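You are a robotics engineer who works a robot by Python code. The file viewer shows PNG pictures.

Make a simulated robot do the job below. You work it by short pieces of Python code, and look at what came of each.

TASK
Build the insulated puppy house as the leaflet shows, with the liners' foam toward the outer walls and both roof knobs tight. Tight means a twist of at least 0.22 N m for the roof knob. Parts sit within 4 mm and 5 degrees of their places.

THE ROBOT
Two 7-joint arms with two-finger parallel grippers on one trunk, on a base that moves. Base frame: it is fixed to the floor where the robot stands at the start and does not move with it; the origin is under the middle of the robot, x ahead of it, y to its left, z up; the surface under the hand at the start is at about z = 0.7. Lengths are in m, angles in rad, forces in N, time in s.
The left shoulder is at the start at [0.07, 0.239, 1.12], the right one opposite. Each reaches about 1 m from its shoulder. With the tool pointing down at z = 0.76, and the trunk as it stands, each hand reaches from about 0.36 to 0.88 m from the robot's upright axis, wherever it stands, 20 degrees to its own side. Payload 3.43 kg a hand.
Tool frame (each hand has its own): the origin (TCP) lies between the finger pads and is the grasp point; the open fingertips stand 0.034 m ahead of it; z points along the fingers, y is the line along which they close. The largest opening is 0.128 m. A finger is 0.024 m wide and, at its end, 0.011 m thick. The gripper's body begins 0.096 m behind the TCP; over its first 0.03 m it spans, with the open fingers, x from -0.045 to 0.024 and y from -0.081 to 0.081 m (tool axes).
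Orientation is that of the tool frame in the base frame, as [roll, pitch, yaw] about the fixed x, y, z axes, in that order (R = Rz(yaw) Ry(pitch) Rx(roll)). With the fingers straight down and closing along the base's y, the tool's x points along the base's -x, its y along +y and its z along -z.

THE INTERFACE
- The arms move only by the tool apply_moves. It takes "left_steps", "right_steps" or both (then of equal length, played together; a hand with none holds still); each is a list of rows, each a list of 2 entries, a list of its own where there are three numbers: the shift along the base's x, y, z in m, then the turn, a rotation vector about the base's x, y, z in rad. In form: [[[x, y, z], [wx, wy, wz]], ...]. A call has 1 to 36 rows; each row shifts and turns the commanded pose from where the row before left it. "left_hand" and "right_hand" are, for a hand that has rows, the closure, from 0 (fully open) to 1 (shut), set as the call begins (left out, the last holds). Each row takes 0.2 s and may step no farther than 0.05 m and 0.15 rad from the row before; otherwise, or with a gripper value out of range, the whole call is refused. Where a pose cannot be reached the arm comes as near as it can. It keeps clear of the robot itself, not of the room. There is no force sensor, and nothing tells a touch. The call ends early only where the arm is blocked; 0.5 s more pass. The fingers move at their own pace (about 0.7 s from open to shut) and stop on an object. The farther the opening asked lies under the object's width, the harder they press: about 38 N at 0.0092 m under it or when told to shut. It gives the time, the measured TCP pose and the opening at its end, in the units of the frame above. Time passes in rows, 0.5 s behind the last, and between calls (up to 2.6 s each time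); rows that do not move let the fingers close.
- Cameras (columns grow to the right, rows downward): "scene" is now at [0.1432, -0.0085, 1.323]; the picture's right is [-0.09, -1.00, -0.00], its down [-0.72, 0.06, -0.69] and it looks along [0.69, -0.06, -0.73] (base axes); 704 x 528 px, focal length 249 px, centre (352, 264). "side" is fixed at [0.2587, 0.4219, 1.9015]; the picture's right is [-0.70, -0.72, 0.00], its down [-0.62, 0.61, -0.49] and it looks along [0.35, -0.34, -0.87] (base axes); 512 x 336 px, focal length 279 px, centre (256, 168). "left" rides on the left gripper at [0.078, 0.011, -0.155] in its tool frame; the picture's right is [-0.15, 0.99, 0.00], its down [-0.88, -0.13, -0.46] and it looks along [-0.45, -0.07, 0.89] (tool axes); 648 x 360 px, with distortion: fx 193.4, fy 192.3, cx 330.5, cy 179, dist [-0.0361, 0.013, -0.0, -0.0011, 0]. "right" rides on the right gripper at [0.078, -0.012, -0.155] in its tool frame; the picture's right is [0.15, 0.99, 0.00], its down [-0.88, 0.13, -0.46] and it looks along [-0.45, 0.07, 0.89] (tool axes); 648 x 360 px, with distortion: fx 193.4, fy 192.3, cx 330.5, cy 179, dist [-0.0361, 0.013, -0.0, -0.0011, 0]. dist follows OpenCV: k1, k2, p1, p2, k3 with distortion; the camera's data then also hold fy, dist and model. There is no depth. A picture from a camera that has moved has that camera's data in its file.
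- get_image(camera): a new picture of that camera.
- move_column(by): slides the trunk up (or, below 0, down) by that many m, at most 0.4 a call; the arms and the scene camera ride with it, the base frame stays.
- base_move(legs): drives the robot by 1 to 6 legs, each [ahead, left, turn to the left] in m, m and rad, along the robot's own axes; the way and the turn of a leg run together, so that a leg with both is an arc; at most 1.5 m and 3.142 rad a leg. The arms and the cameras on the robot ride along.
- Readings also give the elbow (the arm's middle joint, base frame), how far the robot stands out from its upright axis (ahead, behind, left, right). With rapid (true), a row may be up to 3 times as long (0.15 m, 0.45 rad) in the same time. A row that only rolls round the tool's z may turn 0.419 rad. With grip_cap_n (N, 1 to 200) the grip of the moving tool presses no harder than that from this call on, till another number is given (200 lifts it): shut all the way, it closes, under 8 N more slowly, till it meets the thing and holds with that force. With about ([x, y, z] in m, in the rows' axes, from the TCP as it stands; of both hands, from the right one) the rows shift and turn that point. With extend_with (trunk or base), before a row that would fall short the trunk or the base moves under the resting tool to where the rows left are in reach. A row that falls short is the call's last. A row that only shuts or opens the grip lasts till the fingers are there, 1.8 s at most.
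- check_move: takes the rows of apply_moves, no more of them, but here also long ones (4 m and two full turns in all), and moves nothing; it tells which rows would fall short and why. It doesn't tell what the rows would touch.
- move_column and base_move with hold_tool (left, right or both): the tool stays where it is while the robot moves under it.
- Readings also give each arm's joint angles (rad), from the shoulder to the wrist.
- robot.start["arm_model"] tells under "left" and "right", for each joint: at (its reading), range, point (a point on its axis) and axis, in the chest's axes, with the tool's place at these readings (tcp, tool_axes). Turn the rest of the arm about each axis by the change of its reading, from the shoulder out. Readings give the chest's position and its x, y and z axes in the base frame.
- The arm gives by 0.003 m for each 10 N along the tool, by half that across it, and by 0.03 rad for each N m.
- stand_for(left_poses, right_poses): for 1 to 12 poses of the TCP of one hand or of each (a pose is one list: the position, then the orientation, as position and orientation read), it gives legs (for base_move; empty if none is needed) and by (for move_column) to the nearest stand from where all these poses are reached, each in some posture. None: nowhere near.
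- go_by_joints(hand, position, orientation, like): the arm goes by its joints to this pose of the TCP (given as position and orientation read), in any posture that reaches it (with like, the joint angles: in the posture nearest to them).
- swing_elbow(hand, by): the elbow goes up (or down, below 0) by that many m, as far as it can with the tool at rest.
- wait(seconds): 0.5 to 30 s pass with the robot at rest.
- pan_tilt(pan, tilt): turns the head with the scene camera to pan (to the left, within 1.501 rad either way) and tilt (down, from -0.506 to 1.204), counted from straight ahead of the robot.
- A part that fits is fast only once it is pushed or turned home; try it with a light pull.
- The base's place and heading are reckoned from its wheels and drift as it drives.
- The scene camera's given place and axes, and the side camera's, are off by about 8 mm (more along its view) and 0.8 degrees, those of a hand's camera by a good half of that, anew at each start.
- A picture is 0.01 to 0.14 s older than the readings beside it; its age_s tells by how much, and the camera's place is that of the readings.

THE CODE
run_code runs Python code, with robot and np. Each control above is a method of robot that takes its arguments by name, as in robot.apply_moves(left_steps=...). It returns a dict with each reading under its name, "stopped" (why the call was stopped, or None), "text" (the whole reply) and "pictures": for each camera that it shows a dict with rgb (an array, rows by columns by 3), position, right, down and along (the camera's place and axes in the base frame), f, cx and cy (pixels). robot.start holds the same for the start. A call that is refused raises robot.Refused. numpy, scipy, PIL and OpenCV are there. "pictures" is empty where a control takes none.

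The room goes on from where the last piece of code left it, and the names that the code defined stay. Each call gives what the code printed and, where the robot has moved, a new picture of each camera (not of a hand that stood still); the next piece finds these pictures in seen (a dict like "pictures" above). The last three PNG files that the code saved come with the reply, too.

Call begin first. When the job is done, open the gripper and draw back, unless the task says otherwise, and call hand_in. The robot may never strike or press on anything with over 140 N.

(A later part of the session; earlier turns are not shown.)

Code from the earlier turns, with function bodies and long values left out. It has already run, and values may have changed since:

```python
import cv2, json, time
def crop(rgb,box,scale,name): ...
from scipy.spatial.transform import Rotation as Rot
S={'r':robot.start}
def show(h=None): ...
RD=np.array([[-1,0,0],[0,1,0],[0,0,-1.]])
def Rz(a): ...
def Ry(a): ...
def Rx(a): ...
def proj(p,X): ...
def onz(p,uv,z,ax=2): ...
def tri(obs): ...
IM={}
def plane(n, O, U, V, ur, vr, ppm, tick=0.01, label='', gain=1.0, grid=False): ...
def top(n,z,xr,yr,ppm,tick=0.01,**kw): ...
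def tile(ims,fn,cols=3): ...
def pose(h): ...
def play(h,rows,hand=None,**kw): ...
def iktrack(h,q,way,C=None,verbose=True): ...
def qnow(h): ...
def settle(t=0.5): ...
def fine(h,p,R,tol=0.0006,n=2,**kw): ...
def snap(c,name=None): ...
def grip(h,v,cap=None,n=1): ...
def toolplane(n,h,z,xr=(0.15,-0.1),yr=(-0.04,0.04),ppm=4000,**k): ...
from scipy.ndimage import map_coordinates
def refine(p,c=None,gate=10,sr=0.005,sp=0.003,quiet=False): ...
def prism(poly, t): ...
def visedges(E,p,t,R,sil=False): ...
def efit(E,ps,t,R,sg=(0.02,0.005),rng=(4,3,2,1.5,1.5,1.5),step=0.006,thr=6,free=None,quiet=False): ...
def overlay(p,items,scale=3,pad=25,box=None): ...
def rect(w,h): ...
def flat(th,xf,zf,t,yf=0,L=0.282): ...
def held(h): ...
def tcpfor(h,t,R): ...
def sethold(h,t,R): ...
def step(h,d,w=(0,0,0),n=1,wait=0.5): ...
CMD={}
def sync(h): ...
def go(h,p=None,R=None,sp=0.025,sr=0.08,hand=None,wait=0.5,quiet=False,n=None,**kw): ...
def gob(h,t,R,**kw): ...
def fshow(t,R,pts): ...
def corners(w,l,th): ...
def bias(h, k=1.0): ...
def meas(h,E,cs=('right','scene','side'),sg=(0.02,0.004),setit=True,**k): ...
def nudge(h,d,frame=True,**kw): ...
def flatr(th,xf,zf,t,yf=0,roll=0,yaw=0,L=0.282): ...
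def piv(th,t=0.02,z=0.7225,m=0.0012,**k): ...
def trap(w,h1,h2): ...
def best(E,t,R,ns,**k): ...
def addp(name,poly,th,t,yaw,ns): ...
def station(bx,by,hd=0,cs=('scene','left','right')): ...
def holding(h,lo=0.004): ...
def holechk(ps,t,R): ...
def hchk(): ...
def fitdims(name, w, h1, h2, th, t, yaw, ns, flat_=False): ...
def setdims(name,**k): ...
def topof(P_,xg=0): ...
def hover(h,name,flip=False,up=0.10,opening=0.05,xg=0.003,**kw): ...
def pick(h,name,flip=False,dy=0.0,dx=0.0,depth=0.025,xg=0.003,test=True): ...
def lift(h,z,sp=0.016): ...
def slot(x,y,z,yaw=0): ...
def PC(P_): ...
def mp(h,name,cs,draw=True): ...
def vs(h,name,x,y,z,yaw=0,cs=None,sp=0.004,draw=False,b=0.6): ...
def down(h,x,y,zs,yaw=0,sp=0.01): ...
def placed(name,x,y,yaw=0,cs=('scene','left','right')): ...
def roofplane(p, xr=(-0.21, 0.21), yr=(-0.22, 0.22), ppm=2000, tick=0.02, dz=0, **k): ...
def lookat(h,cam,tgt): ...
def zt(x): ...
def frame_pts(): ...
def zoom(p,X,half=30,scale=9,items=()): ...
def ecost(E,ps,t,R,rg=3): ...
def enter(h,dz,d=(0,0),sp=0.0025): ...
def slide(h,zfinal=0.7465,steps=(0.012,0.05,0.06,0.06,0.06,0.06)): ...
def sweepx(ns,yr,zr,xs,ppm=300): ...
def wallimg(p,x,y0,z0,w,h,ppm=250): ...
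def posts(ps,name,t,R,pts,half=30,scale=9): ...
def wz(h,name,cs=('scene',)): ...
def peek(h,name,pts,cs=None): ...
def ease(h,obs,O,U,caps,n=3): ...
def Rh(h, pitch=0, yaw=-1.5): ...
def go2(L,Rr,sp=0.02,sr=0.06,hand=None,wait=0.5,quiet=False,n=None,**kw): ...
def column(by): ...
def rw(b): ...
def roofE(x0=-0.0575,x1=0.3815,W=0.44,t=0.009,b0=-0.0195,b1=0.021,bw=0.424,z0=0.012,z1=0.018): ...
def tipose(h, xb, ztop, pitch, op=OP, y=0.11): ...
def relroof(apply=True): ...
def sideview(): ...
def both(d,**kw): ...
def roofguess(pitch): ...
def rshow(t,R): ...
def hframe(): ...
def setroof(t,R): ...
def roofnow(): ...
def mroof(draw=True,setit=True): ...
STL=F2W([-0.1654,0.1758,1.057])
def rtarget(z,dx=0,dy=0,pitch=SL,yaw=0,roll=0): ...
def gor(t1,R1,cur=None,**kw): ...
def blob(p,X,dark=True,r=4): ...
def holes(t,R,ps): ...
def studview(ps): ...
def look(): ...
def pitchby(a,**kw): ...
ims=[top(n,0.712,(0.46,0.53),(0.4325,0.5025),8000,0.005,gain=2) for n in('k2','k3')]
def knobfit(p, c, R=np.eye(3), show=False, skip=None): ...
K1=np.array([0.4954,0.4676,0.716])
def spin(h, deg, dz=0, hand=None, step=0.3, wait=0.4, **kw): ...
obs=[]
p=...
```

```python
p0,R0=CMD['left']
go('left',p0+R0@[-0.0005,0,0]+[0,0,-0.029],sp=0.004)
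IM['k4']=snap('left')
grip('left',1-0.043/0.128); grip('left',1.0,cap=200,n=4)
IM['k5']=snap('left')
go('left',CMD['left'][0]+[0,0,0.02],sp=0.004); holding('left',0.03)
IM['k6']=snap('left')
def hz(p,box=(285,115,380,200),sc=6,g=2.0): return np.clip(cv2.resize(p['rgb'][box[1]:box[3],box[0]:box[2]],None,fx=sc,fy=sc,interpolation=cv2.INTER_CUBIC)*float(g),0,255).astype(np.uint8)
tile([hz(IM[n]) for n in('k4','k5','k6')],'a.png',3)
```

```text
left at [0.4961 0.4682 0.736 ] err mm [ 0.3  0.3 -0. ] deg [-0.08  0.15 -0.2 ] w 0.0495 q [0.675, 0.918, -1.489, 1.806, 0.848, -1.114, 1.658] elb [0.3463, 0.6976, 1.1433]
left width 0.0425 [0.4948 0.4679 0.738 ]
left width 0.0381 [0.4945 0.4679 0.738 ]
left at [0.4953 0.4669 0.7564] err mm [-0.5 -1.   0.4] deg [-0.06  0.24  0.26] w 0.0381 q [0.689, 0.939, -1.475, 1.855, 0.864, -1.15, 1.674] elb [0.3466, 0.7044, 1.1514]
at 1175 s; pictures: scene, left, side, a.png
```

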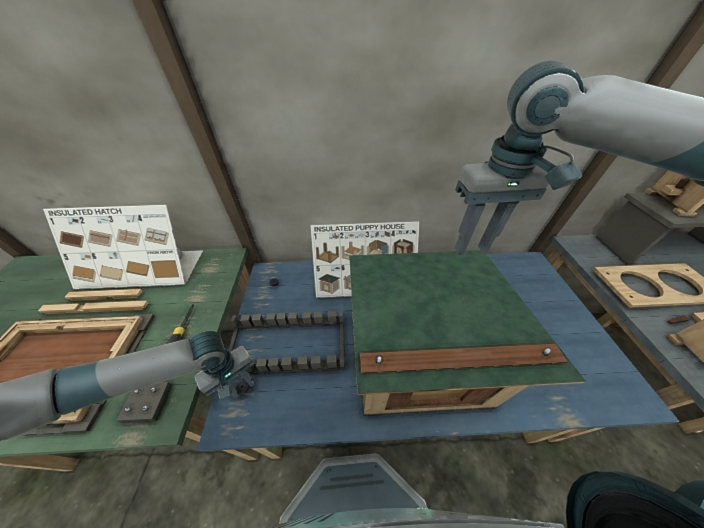

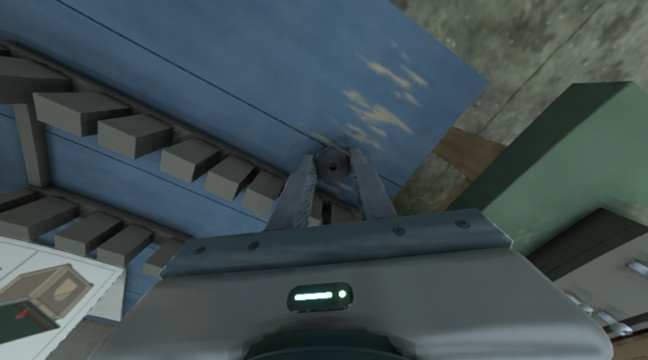

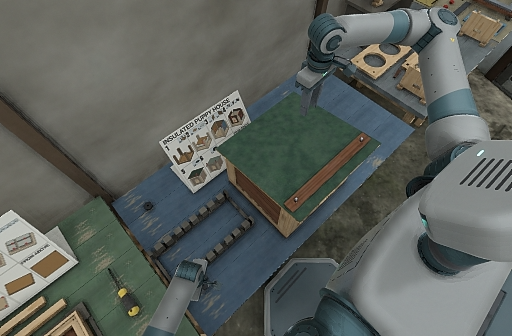

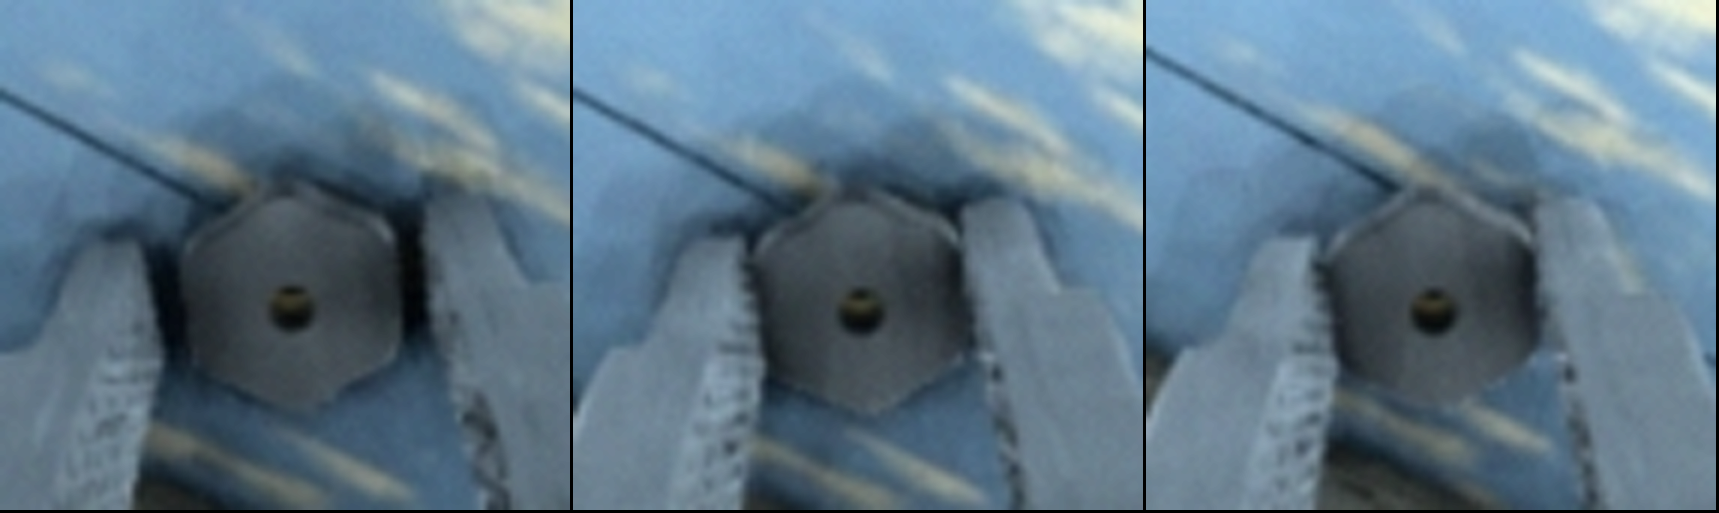

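```python
lift('left',0.95)
go('left',[0.53,0.38,1.17],Rz(30)@RD,sp=0.02); holding('left',0.03)
station(-0.06,-0.06,0)
OBS_K=lookat('right',[0.30,-0.21,1.075],[0.30,0.2,1.075]);print(OBS_K)
iktrack('right',qnow('right'),[([0.33,-0.25,1.2],Rx(45)@Rz(90)@RD),OBS_K])
iktrack('left',qnow('left'),[(STL+[0,0,0.09],Rz(30)@RD),(STL+[0,0,0.036],Rz(90)@RD),(STL+[0,0,0.036],Rz(-30)@RD),(STL+[0,0,0.036],Rz(-150)@RD),(STL+[0,0,0.036],Rz(-210)@RD)])
```

```text
left at [0.5288 0.3775 1.1702] err mm [-1.2 -2.5  0.2] deg [0.05 0.1  0.3 ] w 0.0381 q [1.408, 0.876, -1.234, 2.295, 1.632, -1.798, 1.93] elb [0.4633, 0.6806, 1.3301]
base [-0.0617 -0.0597  0.3566]
reloc n [176, 62, 173] med px 0.19 yaw deg 0.068 shift mm [2.06 3.77]
reloc n [160, 56, 140] med px 0.17 yaw deg -0.007 shift mm [-0.    0.07]
base [-0.0597 -0.0565  0.4172]
(array([ 0.2931, -0.0543,  1.1475]), array([[ 0., -1.,  0.],
       [ 0.,  0.,  1.],
       [-1.,  0.,  0.]]))
right [ 0.33 -0.25  1.2 ] err 0.000 q [ 1.32  1.31 -1.29  2.43  1.95 -0.95 -0.57] elbow [ 0.15 -0.7   1.34] wrist [ 0.33 -0.42  1.37]
right [ 0.293 -0.054  1.148] err 0.000 q [ 0.62  0.89 -1.21  2.37  2.06 -0.25 -1.17] elbow [ 0.19 -0.61  1.14] wrist [ 0.29 -0.29  1.15]
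left [0.422 0.072 1.147] err 0.000 q [ 1.4   0.6  -1.3   2.16  1.54 -1.79  2.05] elbow [0.37 0.4  1.31] wrist [0.42 0.07 1.38]
left [0.422 0.072 1.093] err 0.012 q [ 1.24  0.61 -1.27  2.14  1.4  -1.79  3.  ] elbow [0.36 0.4  1.26] wrist [0.43 0.08 1.33]
left [0.422 0.072 1.093] err 0.000 q [ 1.33  0.61 -1.39  2.15  1.43 -1.72  0.98] elbow [0.37 0.4  1.29] wrist [0.42 0.07 1.33]
left [0.422 0.072 1.093] err 0.000 q [ 1.4   0.62 -1.48  2.15  1.45 -1.64 -1.11] elbow [0.37 0.41 1.31] wrist [0.42 0.07 1.33]
left [0.422 0.072 1.093] err 0.000 q [ 1.43  0.63 -1.52  2.15  1.46 -1.61 -2.15] elbow [0.37 0.41 1.32] wrist [0.42 0.07 1.33]
at 1186 s; pictures: scene, right, left, side
```

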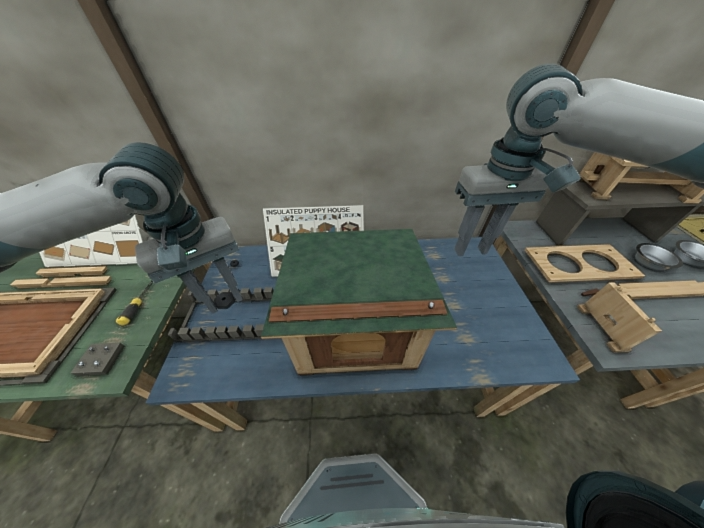

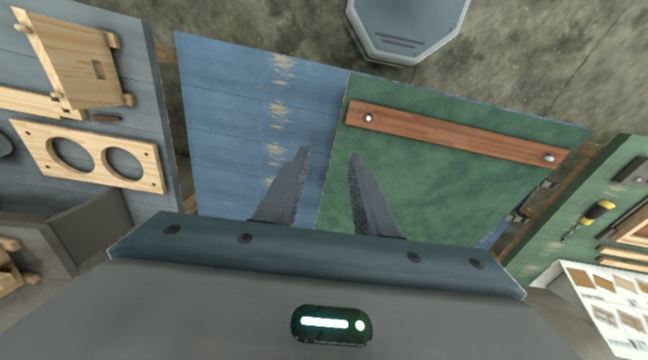

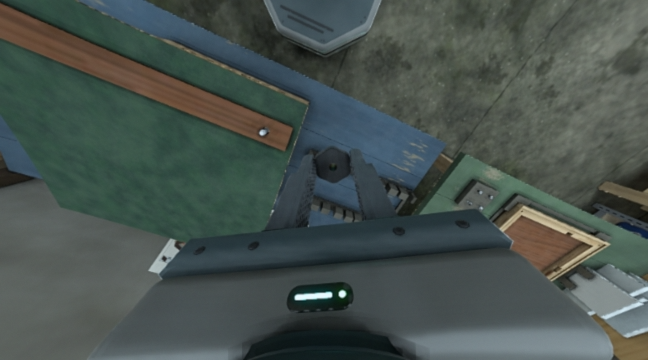

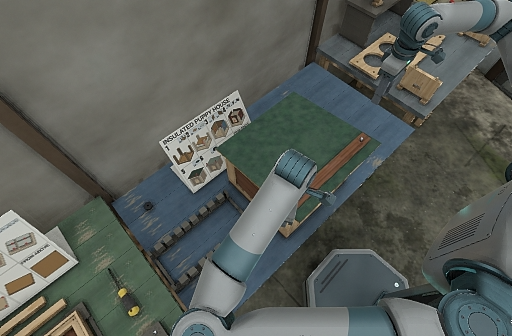

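```python
go('right',[0.33,-0.25,1.2],Rx(45)@Rz(90)@RD,sp=0.025,sr=0.1,quiet=True,wait=0,hand=1-0.03/0.128)
go('right',*OBS_K,sp=0.02,sr=0.08)
go('left',STL+[0,0,0.0365+0.055],Rz(65)@RD,sp=0.015)
ims=[]
for a in (0,-180,180):
    if a: spin('left',a)
    p=snap('left');ims.append(hz(p,(300,105,366,190),7,1.3));print(np.round(proj(p,STL)[0],1),qnow('left'))
    IM['ka%d'%len(ims)]=p
tile(ims,'a.png',3)
def kview(ST,zr=(0.075,-0.025),cs=('right','scene')):
    ims=[]
    for c in cs:
        p=snap(c);d=ST-np.array(p['position']);U=np.array([d[1],-d[0],0]);U/=np.linalg.norm(U)
        ims.append(plane(p,ST,U,[0,0,1],(-0.045,0.045),zr,7000,0.005,gain=1.5,label='right=%s'%np.round(U[:2],2)))
    return ims
tile(kview(STL),'b.png',2)
```

```text
right at [ 0.2923 -0.0537  1.1477] err mm [-0.8  0.6  0.2] deg [ 0.08  0.06 -0.03] w 0.0295 q [0.618, 0.892, -1.216, 2.391, 1.998, -0.234, -1.114] elb [0.1734, -0.6222, 1.1346]
left at [0.4231 0.0697 1.149 ] err mm [ 1.3 -2.6  0.5] deg [ 0.11 -0.03  0.2 ] w 0.0381 q [1.454, 0.609, -1.358, 2.166, 1.569, -1.747, 2.677] elb [0.3868, 0.3865, 1.3289]
[334.  146.4] [1.454, 0.609, -1.358, 2.166, 1.569, -1.747, 2.677]
[329.8 144.8] [1.447, 0.614, -1.367, 2.166, 1.56, -1.738, -0.468]
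[333.6 148.4] [1.44, 0.613, -1.356, 2.173, 1.553, -1.745, 2.672]
at 1202 s; pictures: scene, right, left, side, a.png, b.png
```

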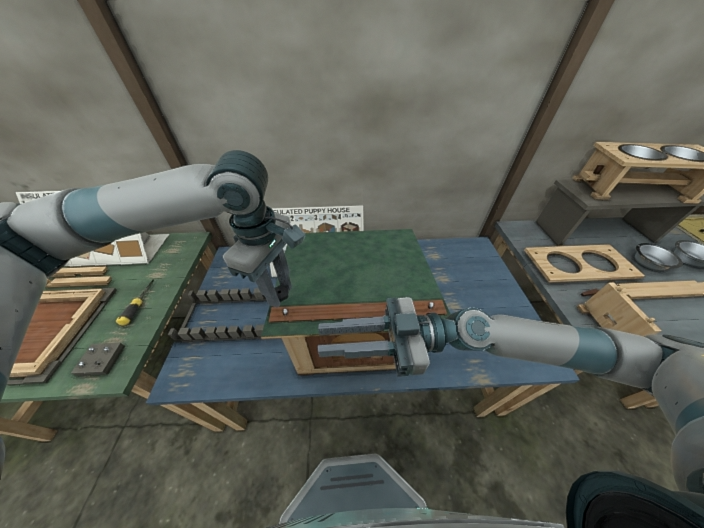

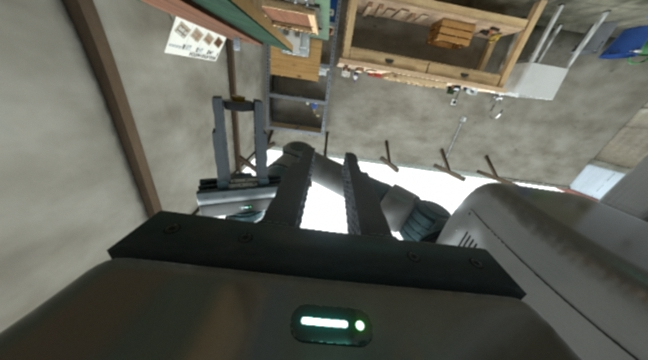

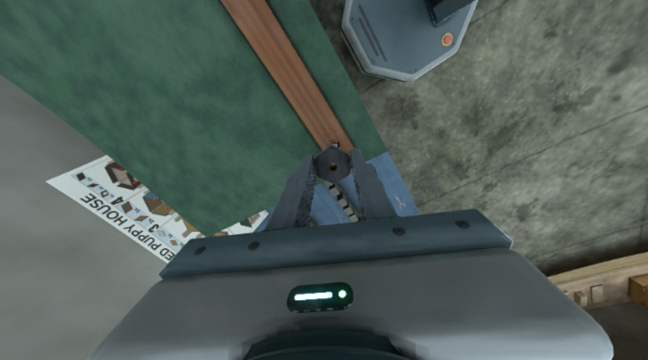

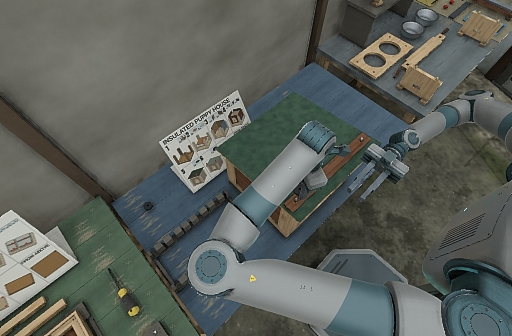

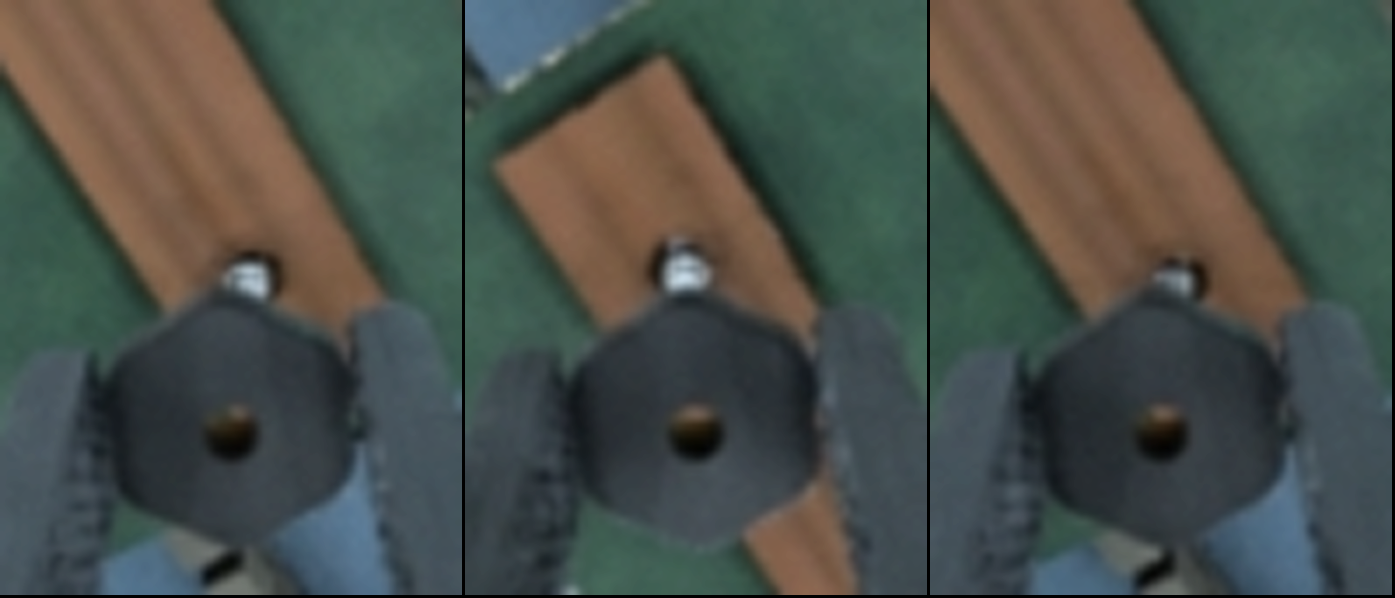

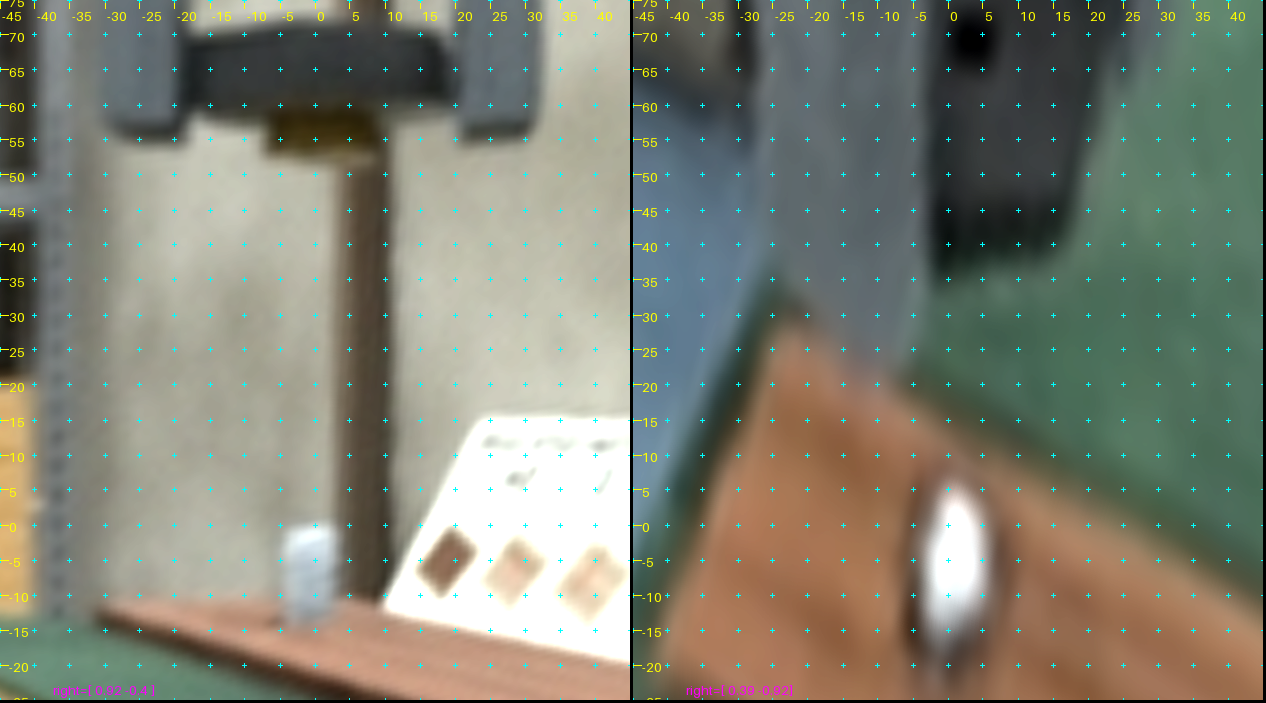

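```python
go('left',CMD['left'][0]+[-0.0014,0.0021,-0.048],sp=0.005)
p=snap('left')
tile(kview(STL,(0.035,-0.025))+[hz(p,(305,135,361,195),7,2.0)],'a.png',3)
```

```text
left at [0.4203 0.0749 1.0991] err mm [-0.2  0.5 -1.4] deg [ 0.01 -0.11 -0.26] w 0.0381 q [1.36, 0.627, -1.403, 2.175, 1.447, -1.702, 2.649] elb [0.3807, 0.3939, 1.2953]
at 1205 s; pictures: scene, left, side, a.png
```

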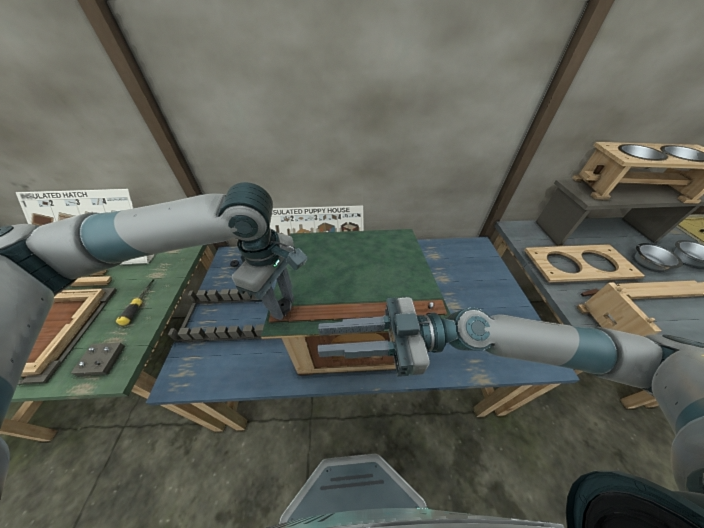

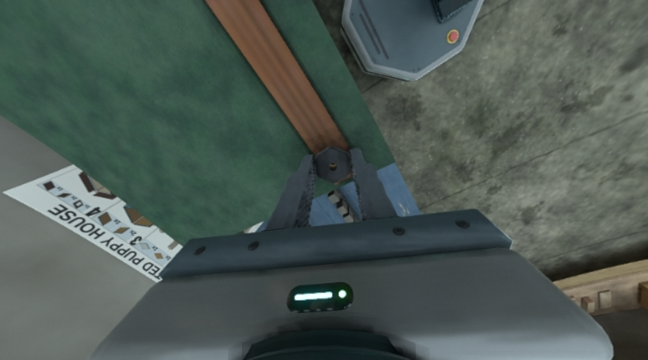

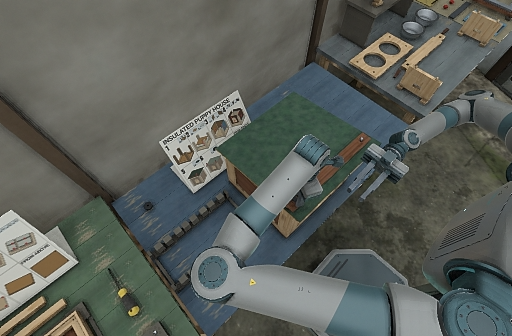

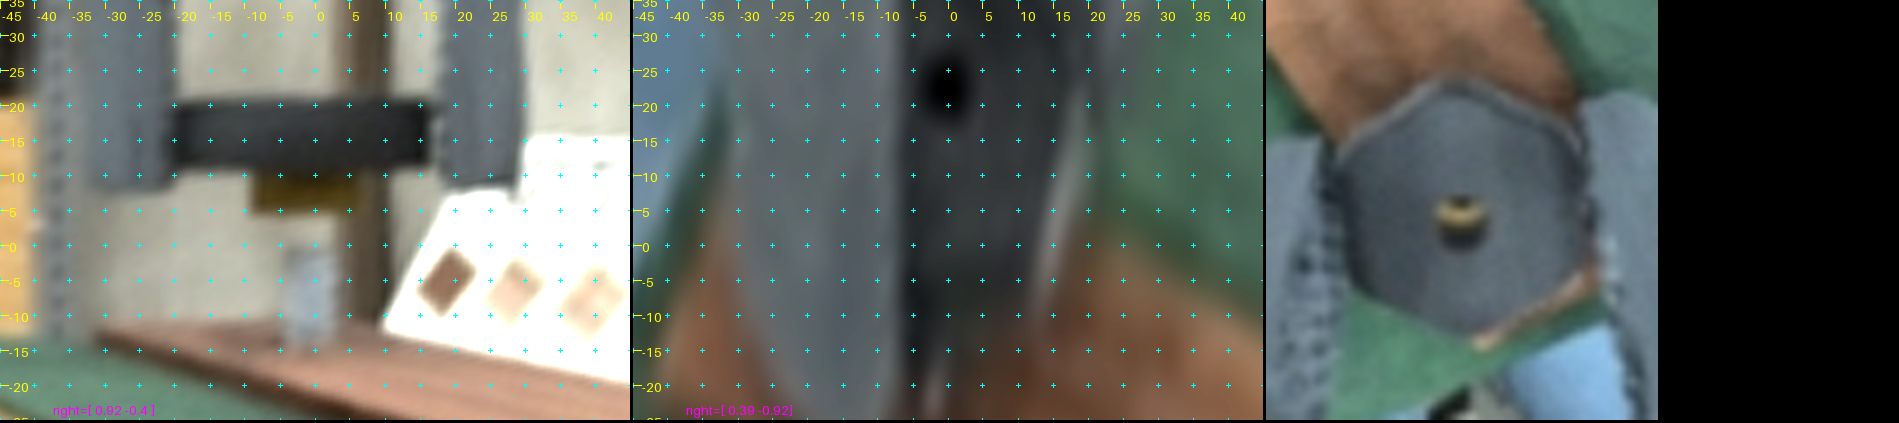

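```python
def fixcam(c,ref):
    p=snap(c); q=dict(ref); q['rgb']=p['rgb']; return q
KREF=snap('right')
def kside(ST,label='',zr=(0.028,-0.022),w=0.04,ppm=6000):
    p=fixcam('right',KREF);d=ST-np.array(p['position']);U=np.array([d[1],-d[0],0]);U/=np.linalg.norm(U)
    return plane(p,ST,U,[0,0,1],(-w,w),zr,ppm,0.005,gain=1.6,label=label)
ims=[kside(STL,'start')]
go('left',CMD['left'][0]+[0.0004,-0.0006,-0.002],sp=0.002); ims.append(kside(STL,'-2'))
go('left',CMD['left'][0]+[0,0,-0.003],sp=0.0015); ims.append(kside(STL,'-5'))
go('left',CMD['left'][0]+[0,0,-0.002],sp=0.001); ims.append(kside(STL,'-7'))
tile(ims,'a.png',2)
```

```text
left at [0.4224 0.0735 1.098 ] err mm [ 1.6 -0.3 -0.5] deg [ 0.01 -0.11 -0.26] w 0.0381 q [1.375, 0.627, -1.426, 2.171, 1.45, -1.682, 2.649] elb [0.3814, 0.3911, 1.3009]
left at [0.4218 0.0703 1.0945] err mm [ 1.  -3.4 -1. ] deg [ 0.01 -0.11 -0.26] w 0.0381 q [1.368, 0.623, -1.431, 2.169, 1.442, -1.679, 2.651] elb [0.38, 0.3923, 1.2999]
left at [0.4224 0.0729 1.0935] err mm [ 1.6 -0.9 -0. ] deg [ 0.17  0.09 -0.21] w 0.0381 q [1.368, 0.621, -1.431, 2.164, 1.443, -1.681, 2.648] elb [0.3817, 0.3901, 1.2973]
at 1209 s; pictures: scene, left, side, a.png
```

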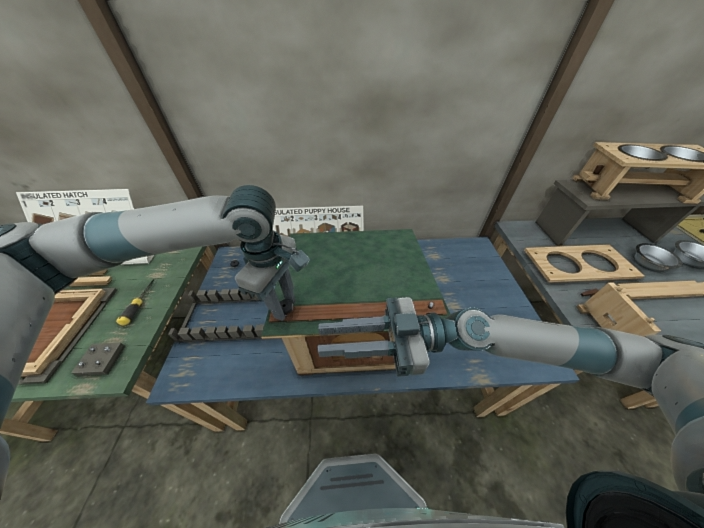

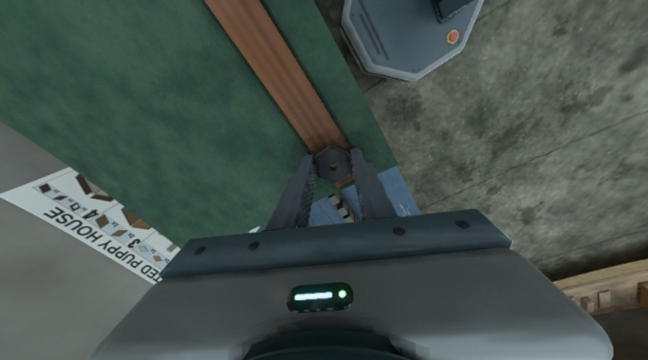

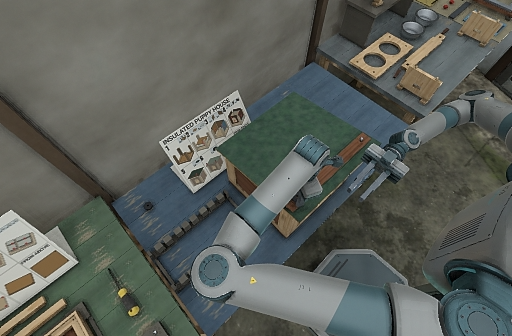

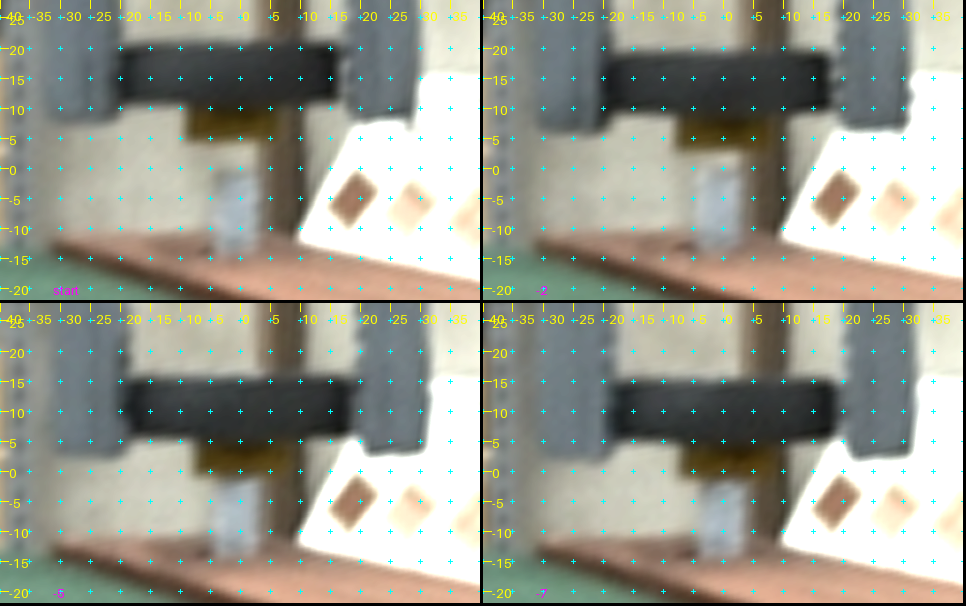

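```python
ims=[]
go('left',CMD['left'][0]+[-0.0008,0.0003,0],Rz(-10)@CMD['left'][1],sp=0.001,n=2); ims.append(kside(STL,'10'))
for k,a in enumerate((-80,-90,-120)):
    spin('left',a,dz=-0.0003,step=0.2); ims.append(kside(STL,'turn %d'%k))
    p1,R1=pose('left');print(np.round((p1-CMD['left'][0])*1000,1),np.round(Rot.from_matrix(R1@CMD['left'][1].T).as_rotvec(degrees=True),2),qnow('left'),S['r']['left_grip_width'])
tile(ims,'a.png',2)
```

```text
left at [0.4223 0.0724 1.0919] err mm [ 2.2 -1.7 -1.6] deg [ 0.14  0.3  -0.  ] w 0.0381 q [1.372, 0.623, -1.436, 2.164, 1.445, -1.677, 2.477] elb [0.3833, 0.3921, 1.2995]
[ 1.2 -1.7 -0.7] [0.13 0.07 0.12] [1.401, 0.627, -1.477, 2.169, 1.452, -1.644, 1.089] 0.0381
[ 0.8 -0.6  0.4] [ 0.14  0.03 -0.07] [1.463, 0.632, -1.55, 2.173, 1.471, -1.587, -0.473] 0.0381
[ 0.9 -1.  -0.4] [ 0.31 -0.04  0.18] [1.497, 0.628, -1.606, 2.168, 1.475, -1.545, -2.564] 0.0381
at 1219 s; pictures: scene, left, side, a.png
```

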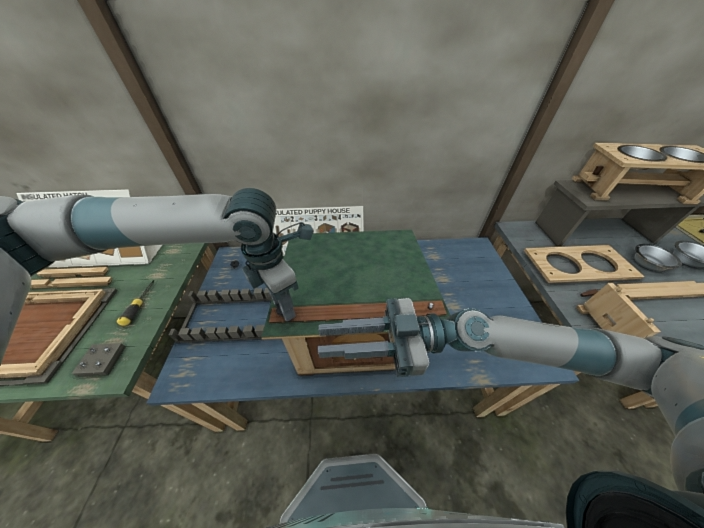

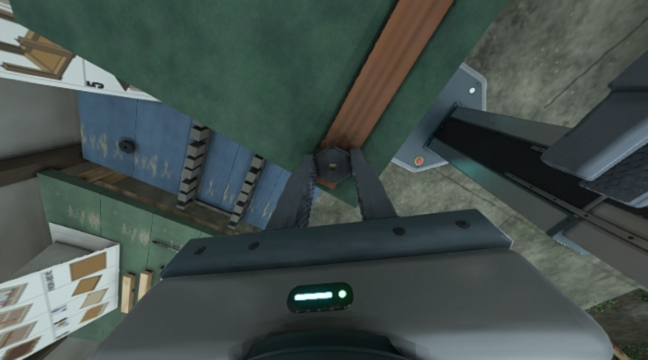

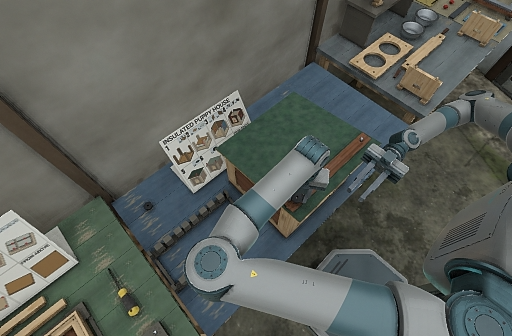

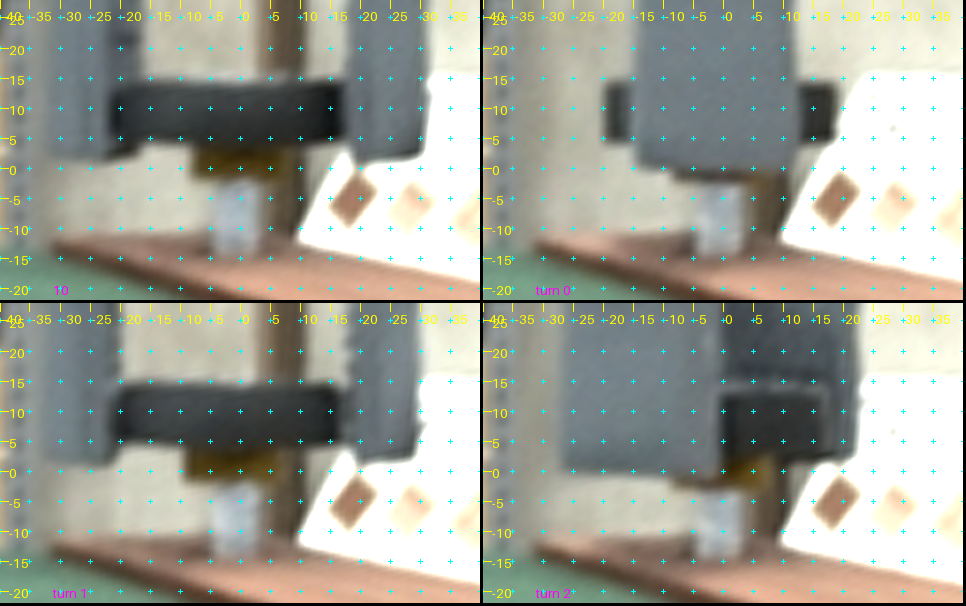

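```python
ims=[kside(STL,'now')]
go('left',CMD['left'][0]+[0,0,-0.003],sp=0.001); ims.append(kside(STL,'push 3'))
go('left',CMD['left'][0]+[0,0,0.003],sp=0.001); ims.append(kside(STL,'back'))
go('left',CMD['left'][0]+[0,0,0.002],sp=0.001); ims.append(kside(STL,'pull 2'))
go('left',CMD['left'][0]+[0,0,-0.002],sp=0.001)
tile(ims,'a.png',2)
```

```text
left at [0.4197 0.0716 1.0891] err mm [-0.4 -2.5 -0.5] deg [ 0.31 -0.04  0.3 ] w 0.0381 q [1.492, 0.627, -1.607, 2.166, 1.47, -1.543, -2.562] elb [0.3828, 0.3927, 1.3402]
left at [0.4219 0.0718 1.0925] err mm [ 1.8 -2.2 -0.1] deg [ 0.34 -0.08  0.3 ] w 0.0381 q [1.497, 0.627, -1.604, 2.168, 1.475, -1.546, -2.56] elb [0.3883, 0.3927, 1.3419]
left at [0.4204 0.0726 1.0938] err mm [ 0.4 -1.5 -0.8] deg [ 0.31 -0.04  0.3 ] w 0.0381 q [1.501, 0.628, -1.6, 2.169, 1.482, -1.548, -2.56] elb [0.3857, 0.393, 1.344]
left at [0.4203 0.0733 1.093 ] err mm [ 0.3 -0.8  0.4] deg [ 0.31 -0.04  0.3 ] w 0.0381 q [1.497, 0.628, -1.602, 2.168, 1.477, -1.546, -2.564] elb [0.384, 0.3923, 1.3431]
at 1225 s; pictures: scene, side, a.png
```

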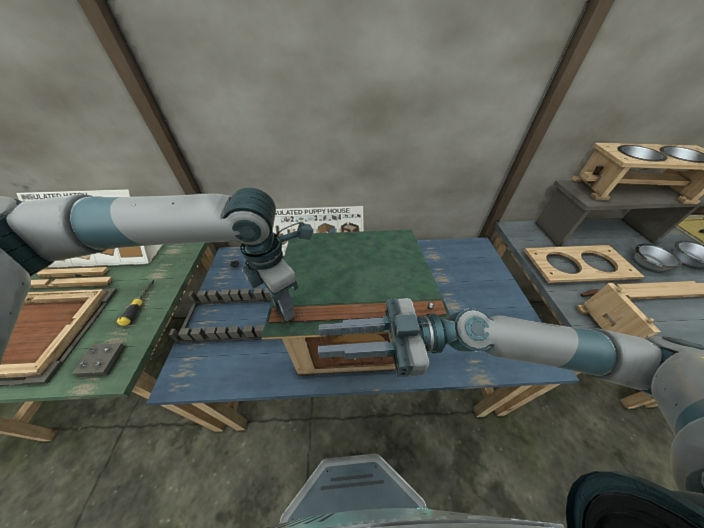

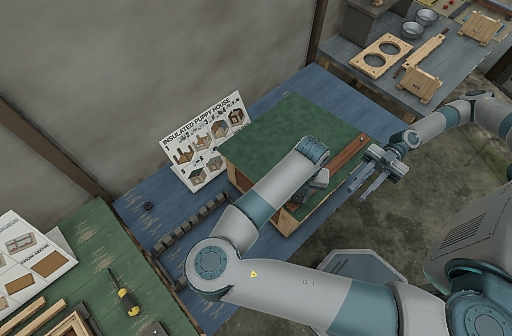

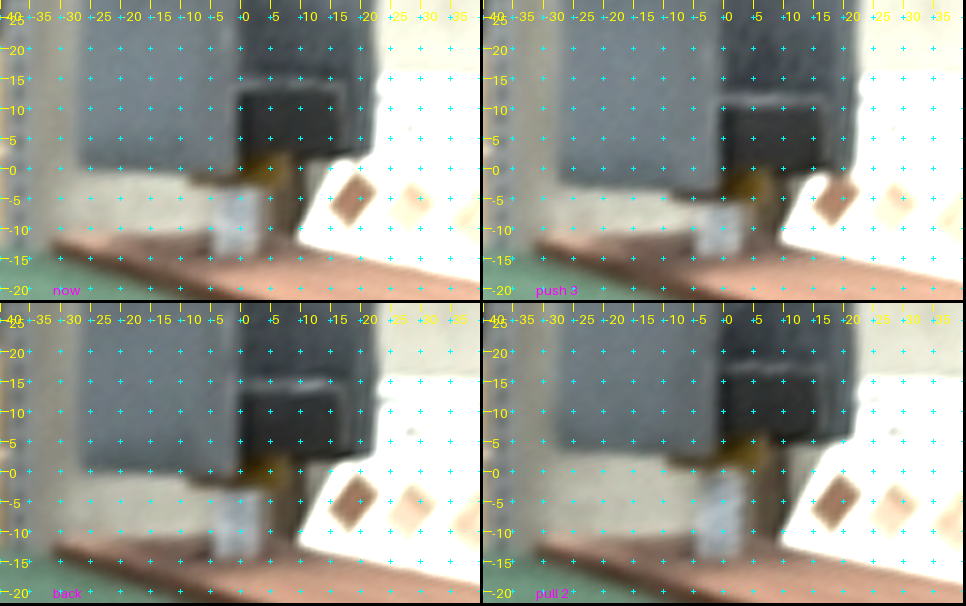

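```python
ims=[kside(STL,'0')]
for k in range(1,5):
    go('left',CMD['left'][0]+[0,0,-0.002],sp=0.001); ims.append(kside(STL,'-%d'%(2*k)))
tile(ims,'a.png',3)
```

```text
left at [0.4216 0.0728 1.0907] err mm [ 1.6 -1.2  0.1] deg [ 0.31 -0.04  0.3 ] w 0.0381 q [1.494, 0.628, -1.606, 2.166, 1.471, -1.545, -2.564] elb [0.3824, 0.3926, 1.342]
left at [0.4209 0.0715 1.0878] err mm [ 0.8 -2.6 -0.8] deg [ 0.31 -0.04  0.3 ] w 0.0381 q [1.491, 0.627, -1.607, 2.166, 1.468, -1.543, -2.562] elb [0.3866, 0.3892, 1.3393]
left at [0.4208 0.072  1.0879] err mm [ 0.7 -2.1  1.3] deg [ 0.34 -0.08  0.3 ] w 0.0381 q [1.489, 0.625, -1.609, 2.164, 1.464, -1.543, -2.562] elb [0.3841, 0.3892, 1.3401]
left at [0.4214 0.073  1.0852] err mm [ 1.4 -1.   0.6] deg [ 0.31 -0.04  0.3 ] w 0.0381 q [1.485, 0.627, -1.609, 2.164, 1.461, -1.541, -2.564] elb [0.3852, 0.3944, 1.3414]
at 1230 s; pictures: scene, left, side, a.png
```

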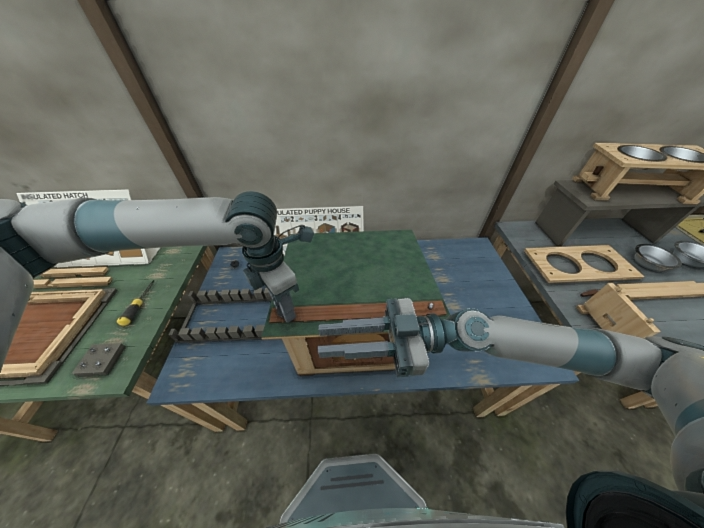

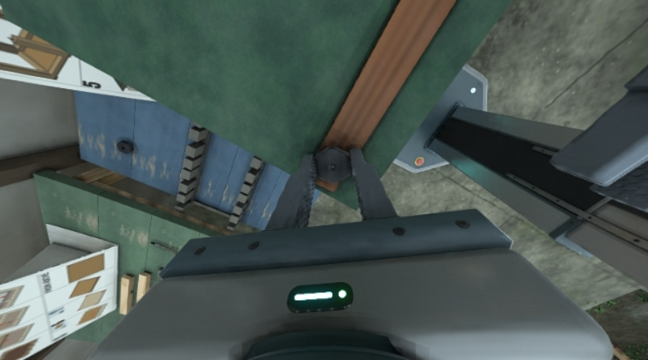

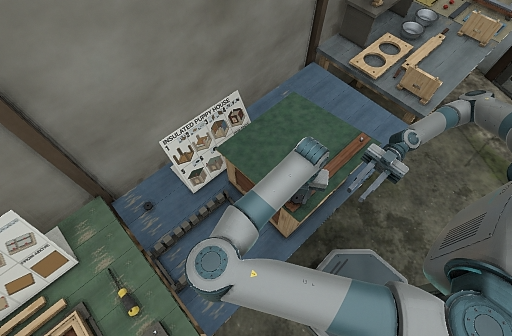

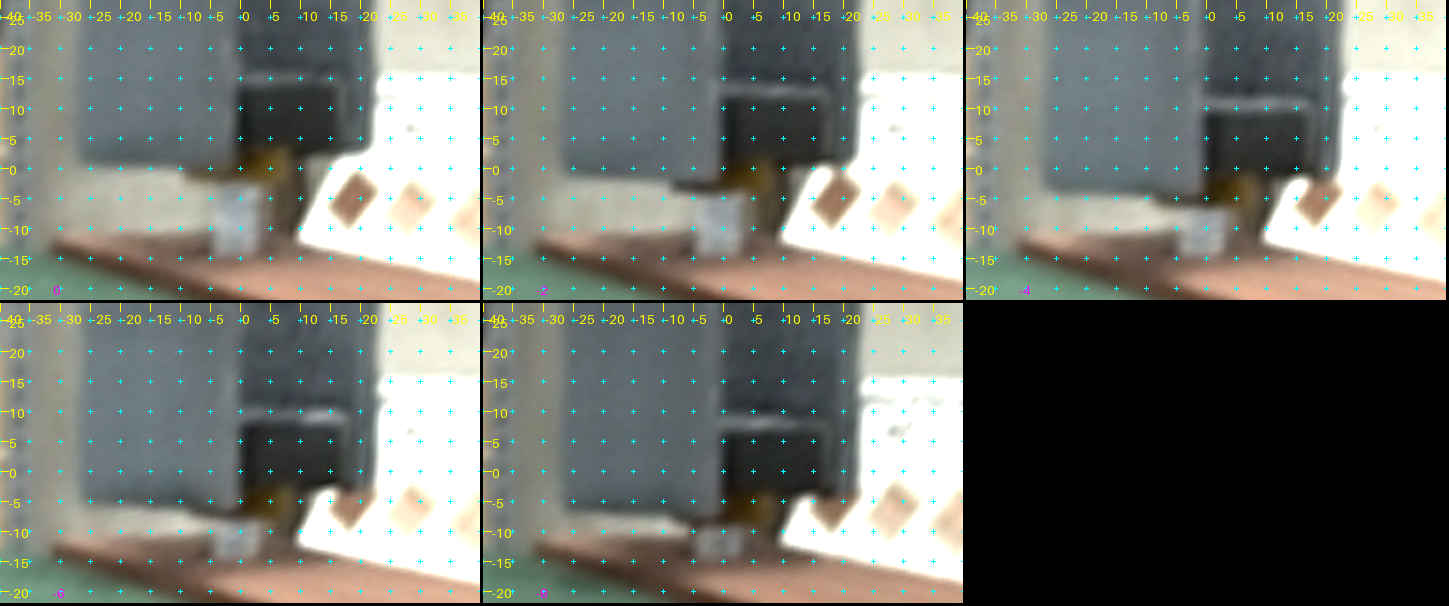

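```python
import inspect
show()
KREF=snap('right')
a=kside(STL,'now')
b=snap('left')
tile([a,hz(b,(265,95,400,220),4,1.6)],'k.png',2)
```

```text
left [0.4245, 0.0573, 1.0852] [-3.138, 0.004, -0.985] w 0.0381 q [1.485, 0.627, -1.609, 2.164, 1.461, -1.541, -2.564] elb [0.3852, 0.3944, 1.3414]
right [0.2911, -0.0659, 1.1488] [0.595, 1.568, 2.133] w 0.0295 q [0.614, 0.892, -1.223, 2.384, 2.032, -0.234, -1.157] elb [0.1731, -0.6224, 1.139]
t 1230.1 base [-0.0603, -0.0576, -0.023] chest [-0.056, -0.0631, 1.3707]
at 1230 s; pictures: k.png
```

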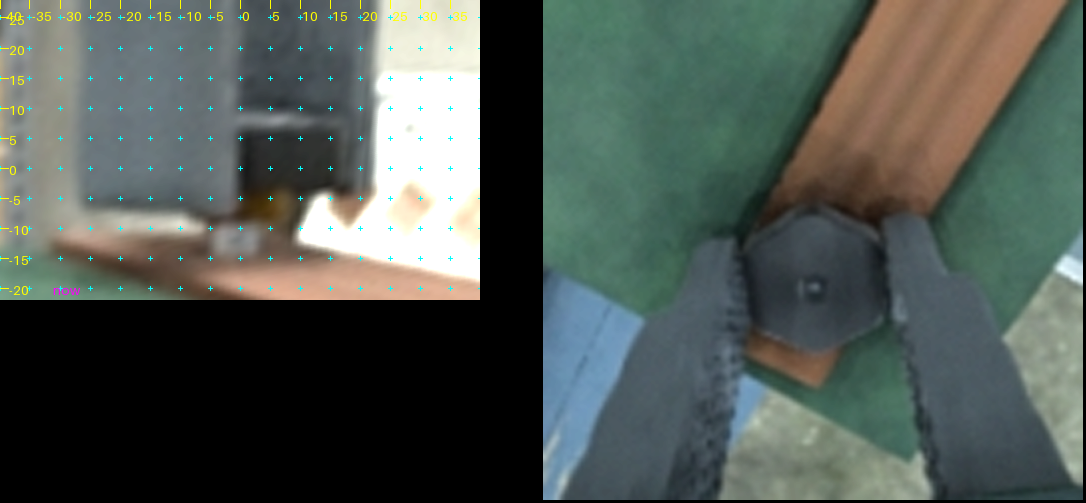

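```python
ims=[kside(STL,'0')]
for k in range(2):
    nudge('left',[0,0,-0.0015],frame=False)
    ims.append(kside(STL,'-%.1f'%(1.5*(k+1))))
tile(ims,'k.png',3)
```

```text
left at [0.4213 0.073  1.0852] err mm [ 1.3 -1.   2.1] deg [ 0.31 -0.04  0.3 ] w 0.0381 q [1.485, 0.627, -1.609, 2.162, 1.461, -1.541, -2.566] elb [0.3852, 0.3944, 1.3414]
left at [0.4214 0.073  1.0852] err mm [ 1.4 -1.   3.6] deg [ 0.31 -0.04  0.3 ] w 0.0381 q [1.485, 0.627, -1.609, 2.159, 1.463, -1.541, -2.567] elb [0.3869, 0.3888, 1.3354]
at 1232 s; pictures: scene, right, side, k.png
```

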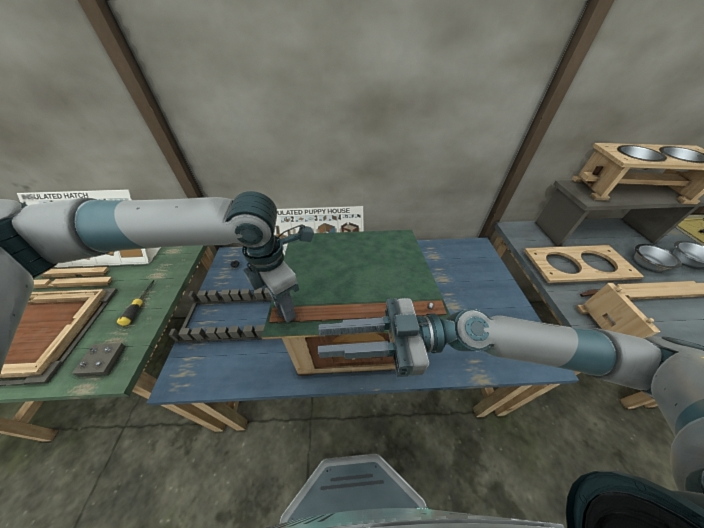

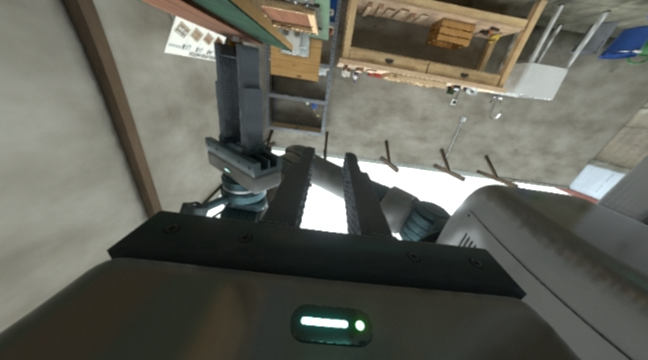

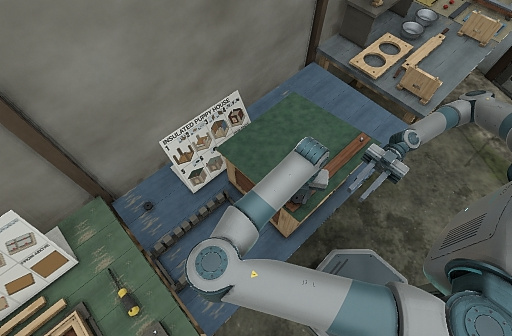

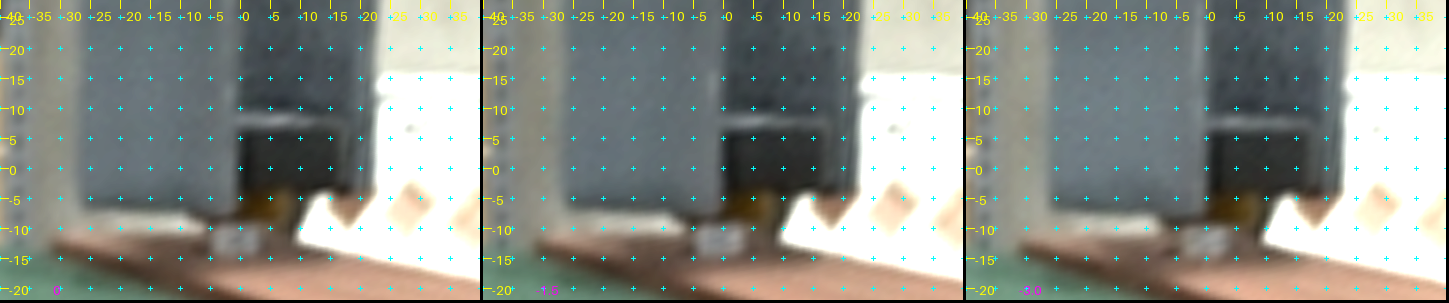

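```python
nudge('left',[0,0,0.003],frame=False)
grip('left',1-0.052/0.128)
settle(0.5)
a=kside(STL,'open');b=snap('left')
spin('left',300,0)
print(pose('left')[0],qnow('left'))
c=kside(STL,'back');d=snap('left')
tile([a,c,hz(b,(265,95,400,220),4,1.6),hz(d,(265,95,400,220),4,1.6)],'k.png',2)
```

```text
left at [0.4214 0.073  1.0852] err mm [ 1.4 -1.   0.6] deg [ 0.31 -0.04  0.3 ] w 0.0381 q [1.485, 0.627, -1.609, 2.162, 1.463, -1.541, -2.566] elb [0.3844, 0.3922, 1.3393]
left width 0.0521 [0.4212 0.0731 1.0849]
[0.421  0.0726 1.0848] [1.307, 0.618, -1.386, 2.164, 1.405, -1.719, 2.641]
at 1239 s; pictures: scene, right, left, side, k.png
```

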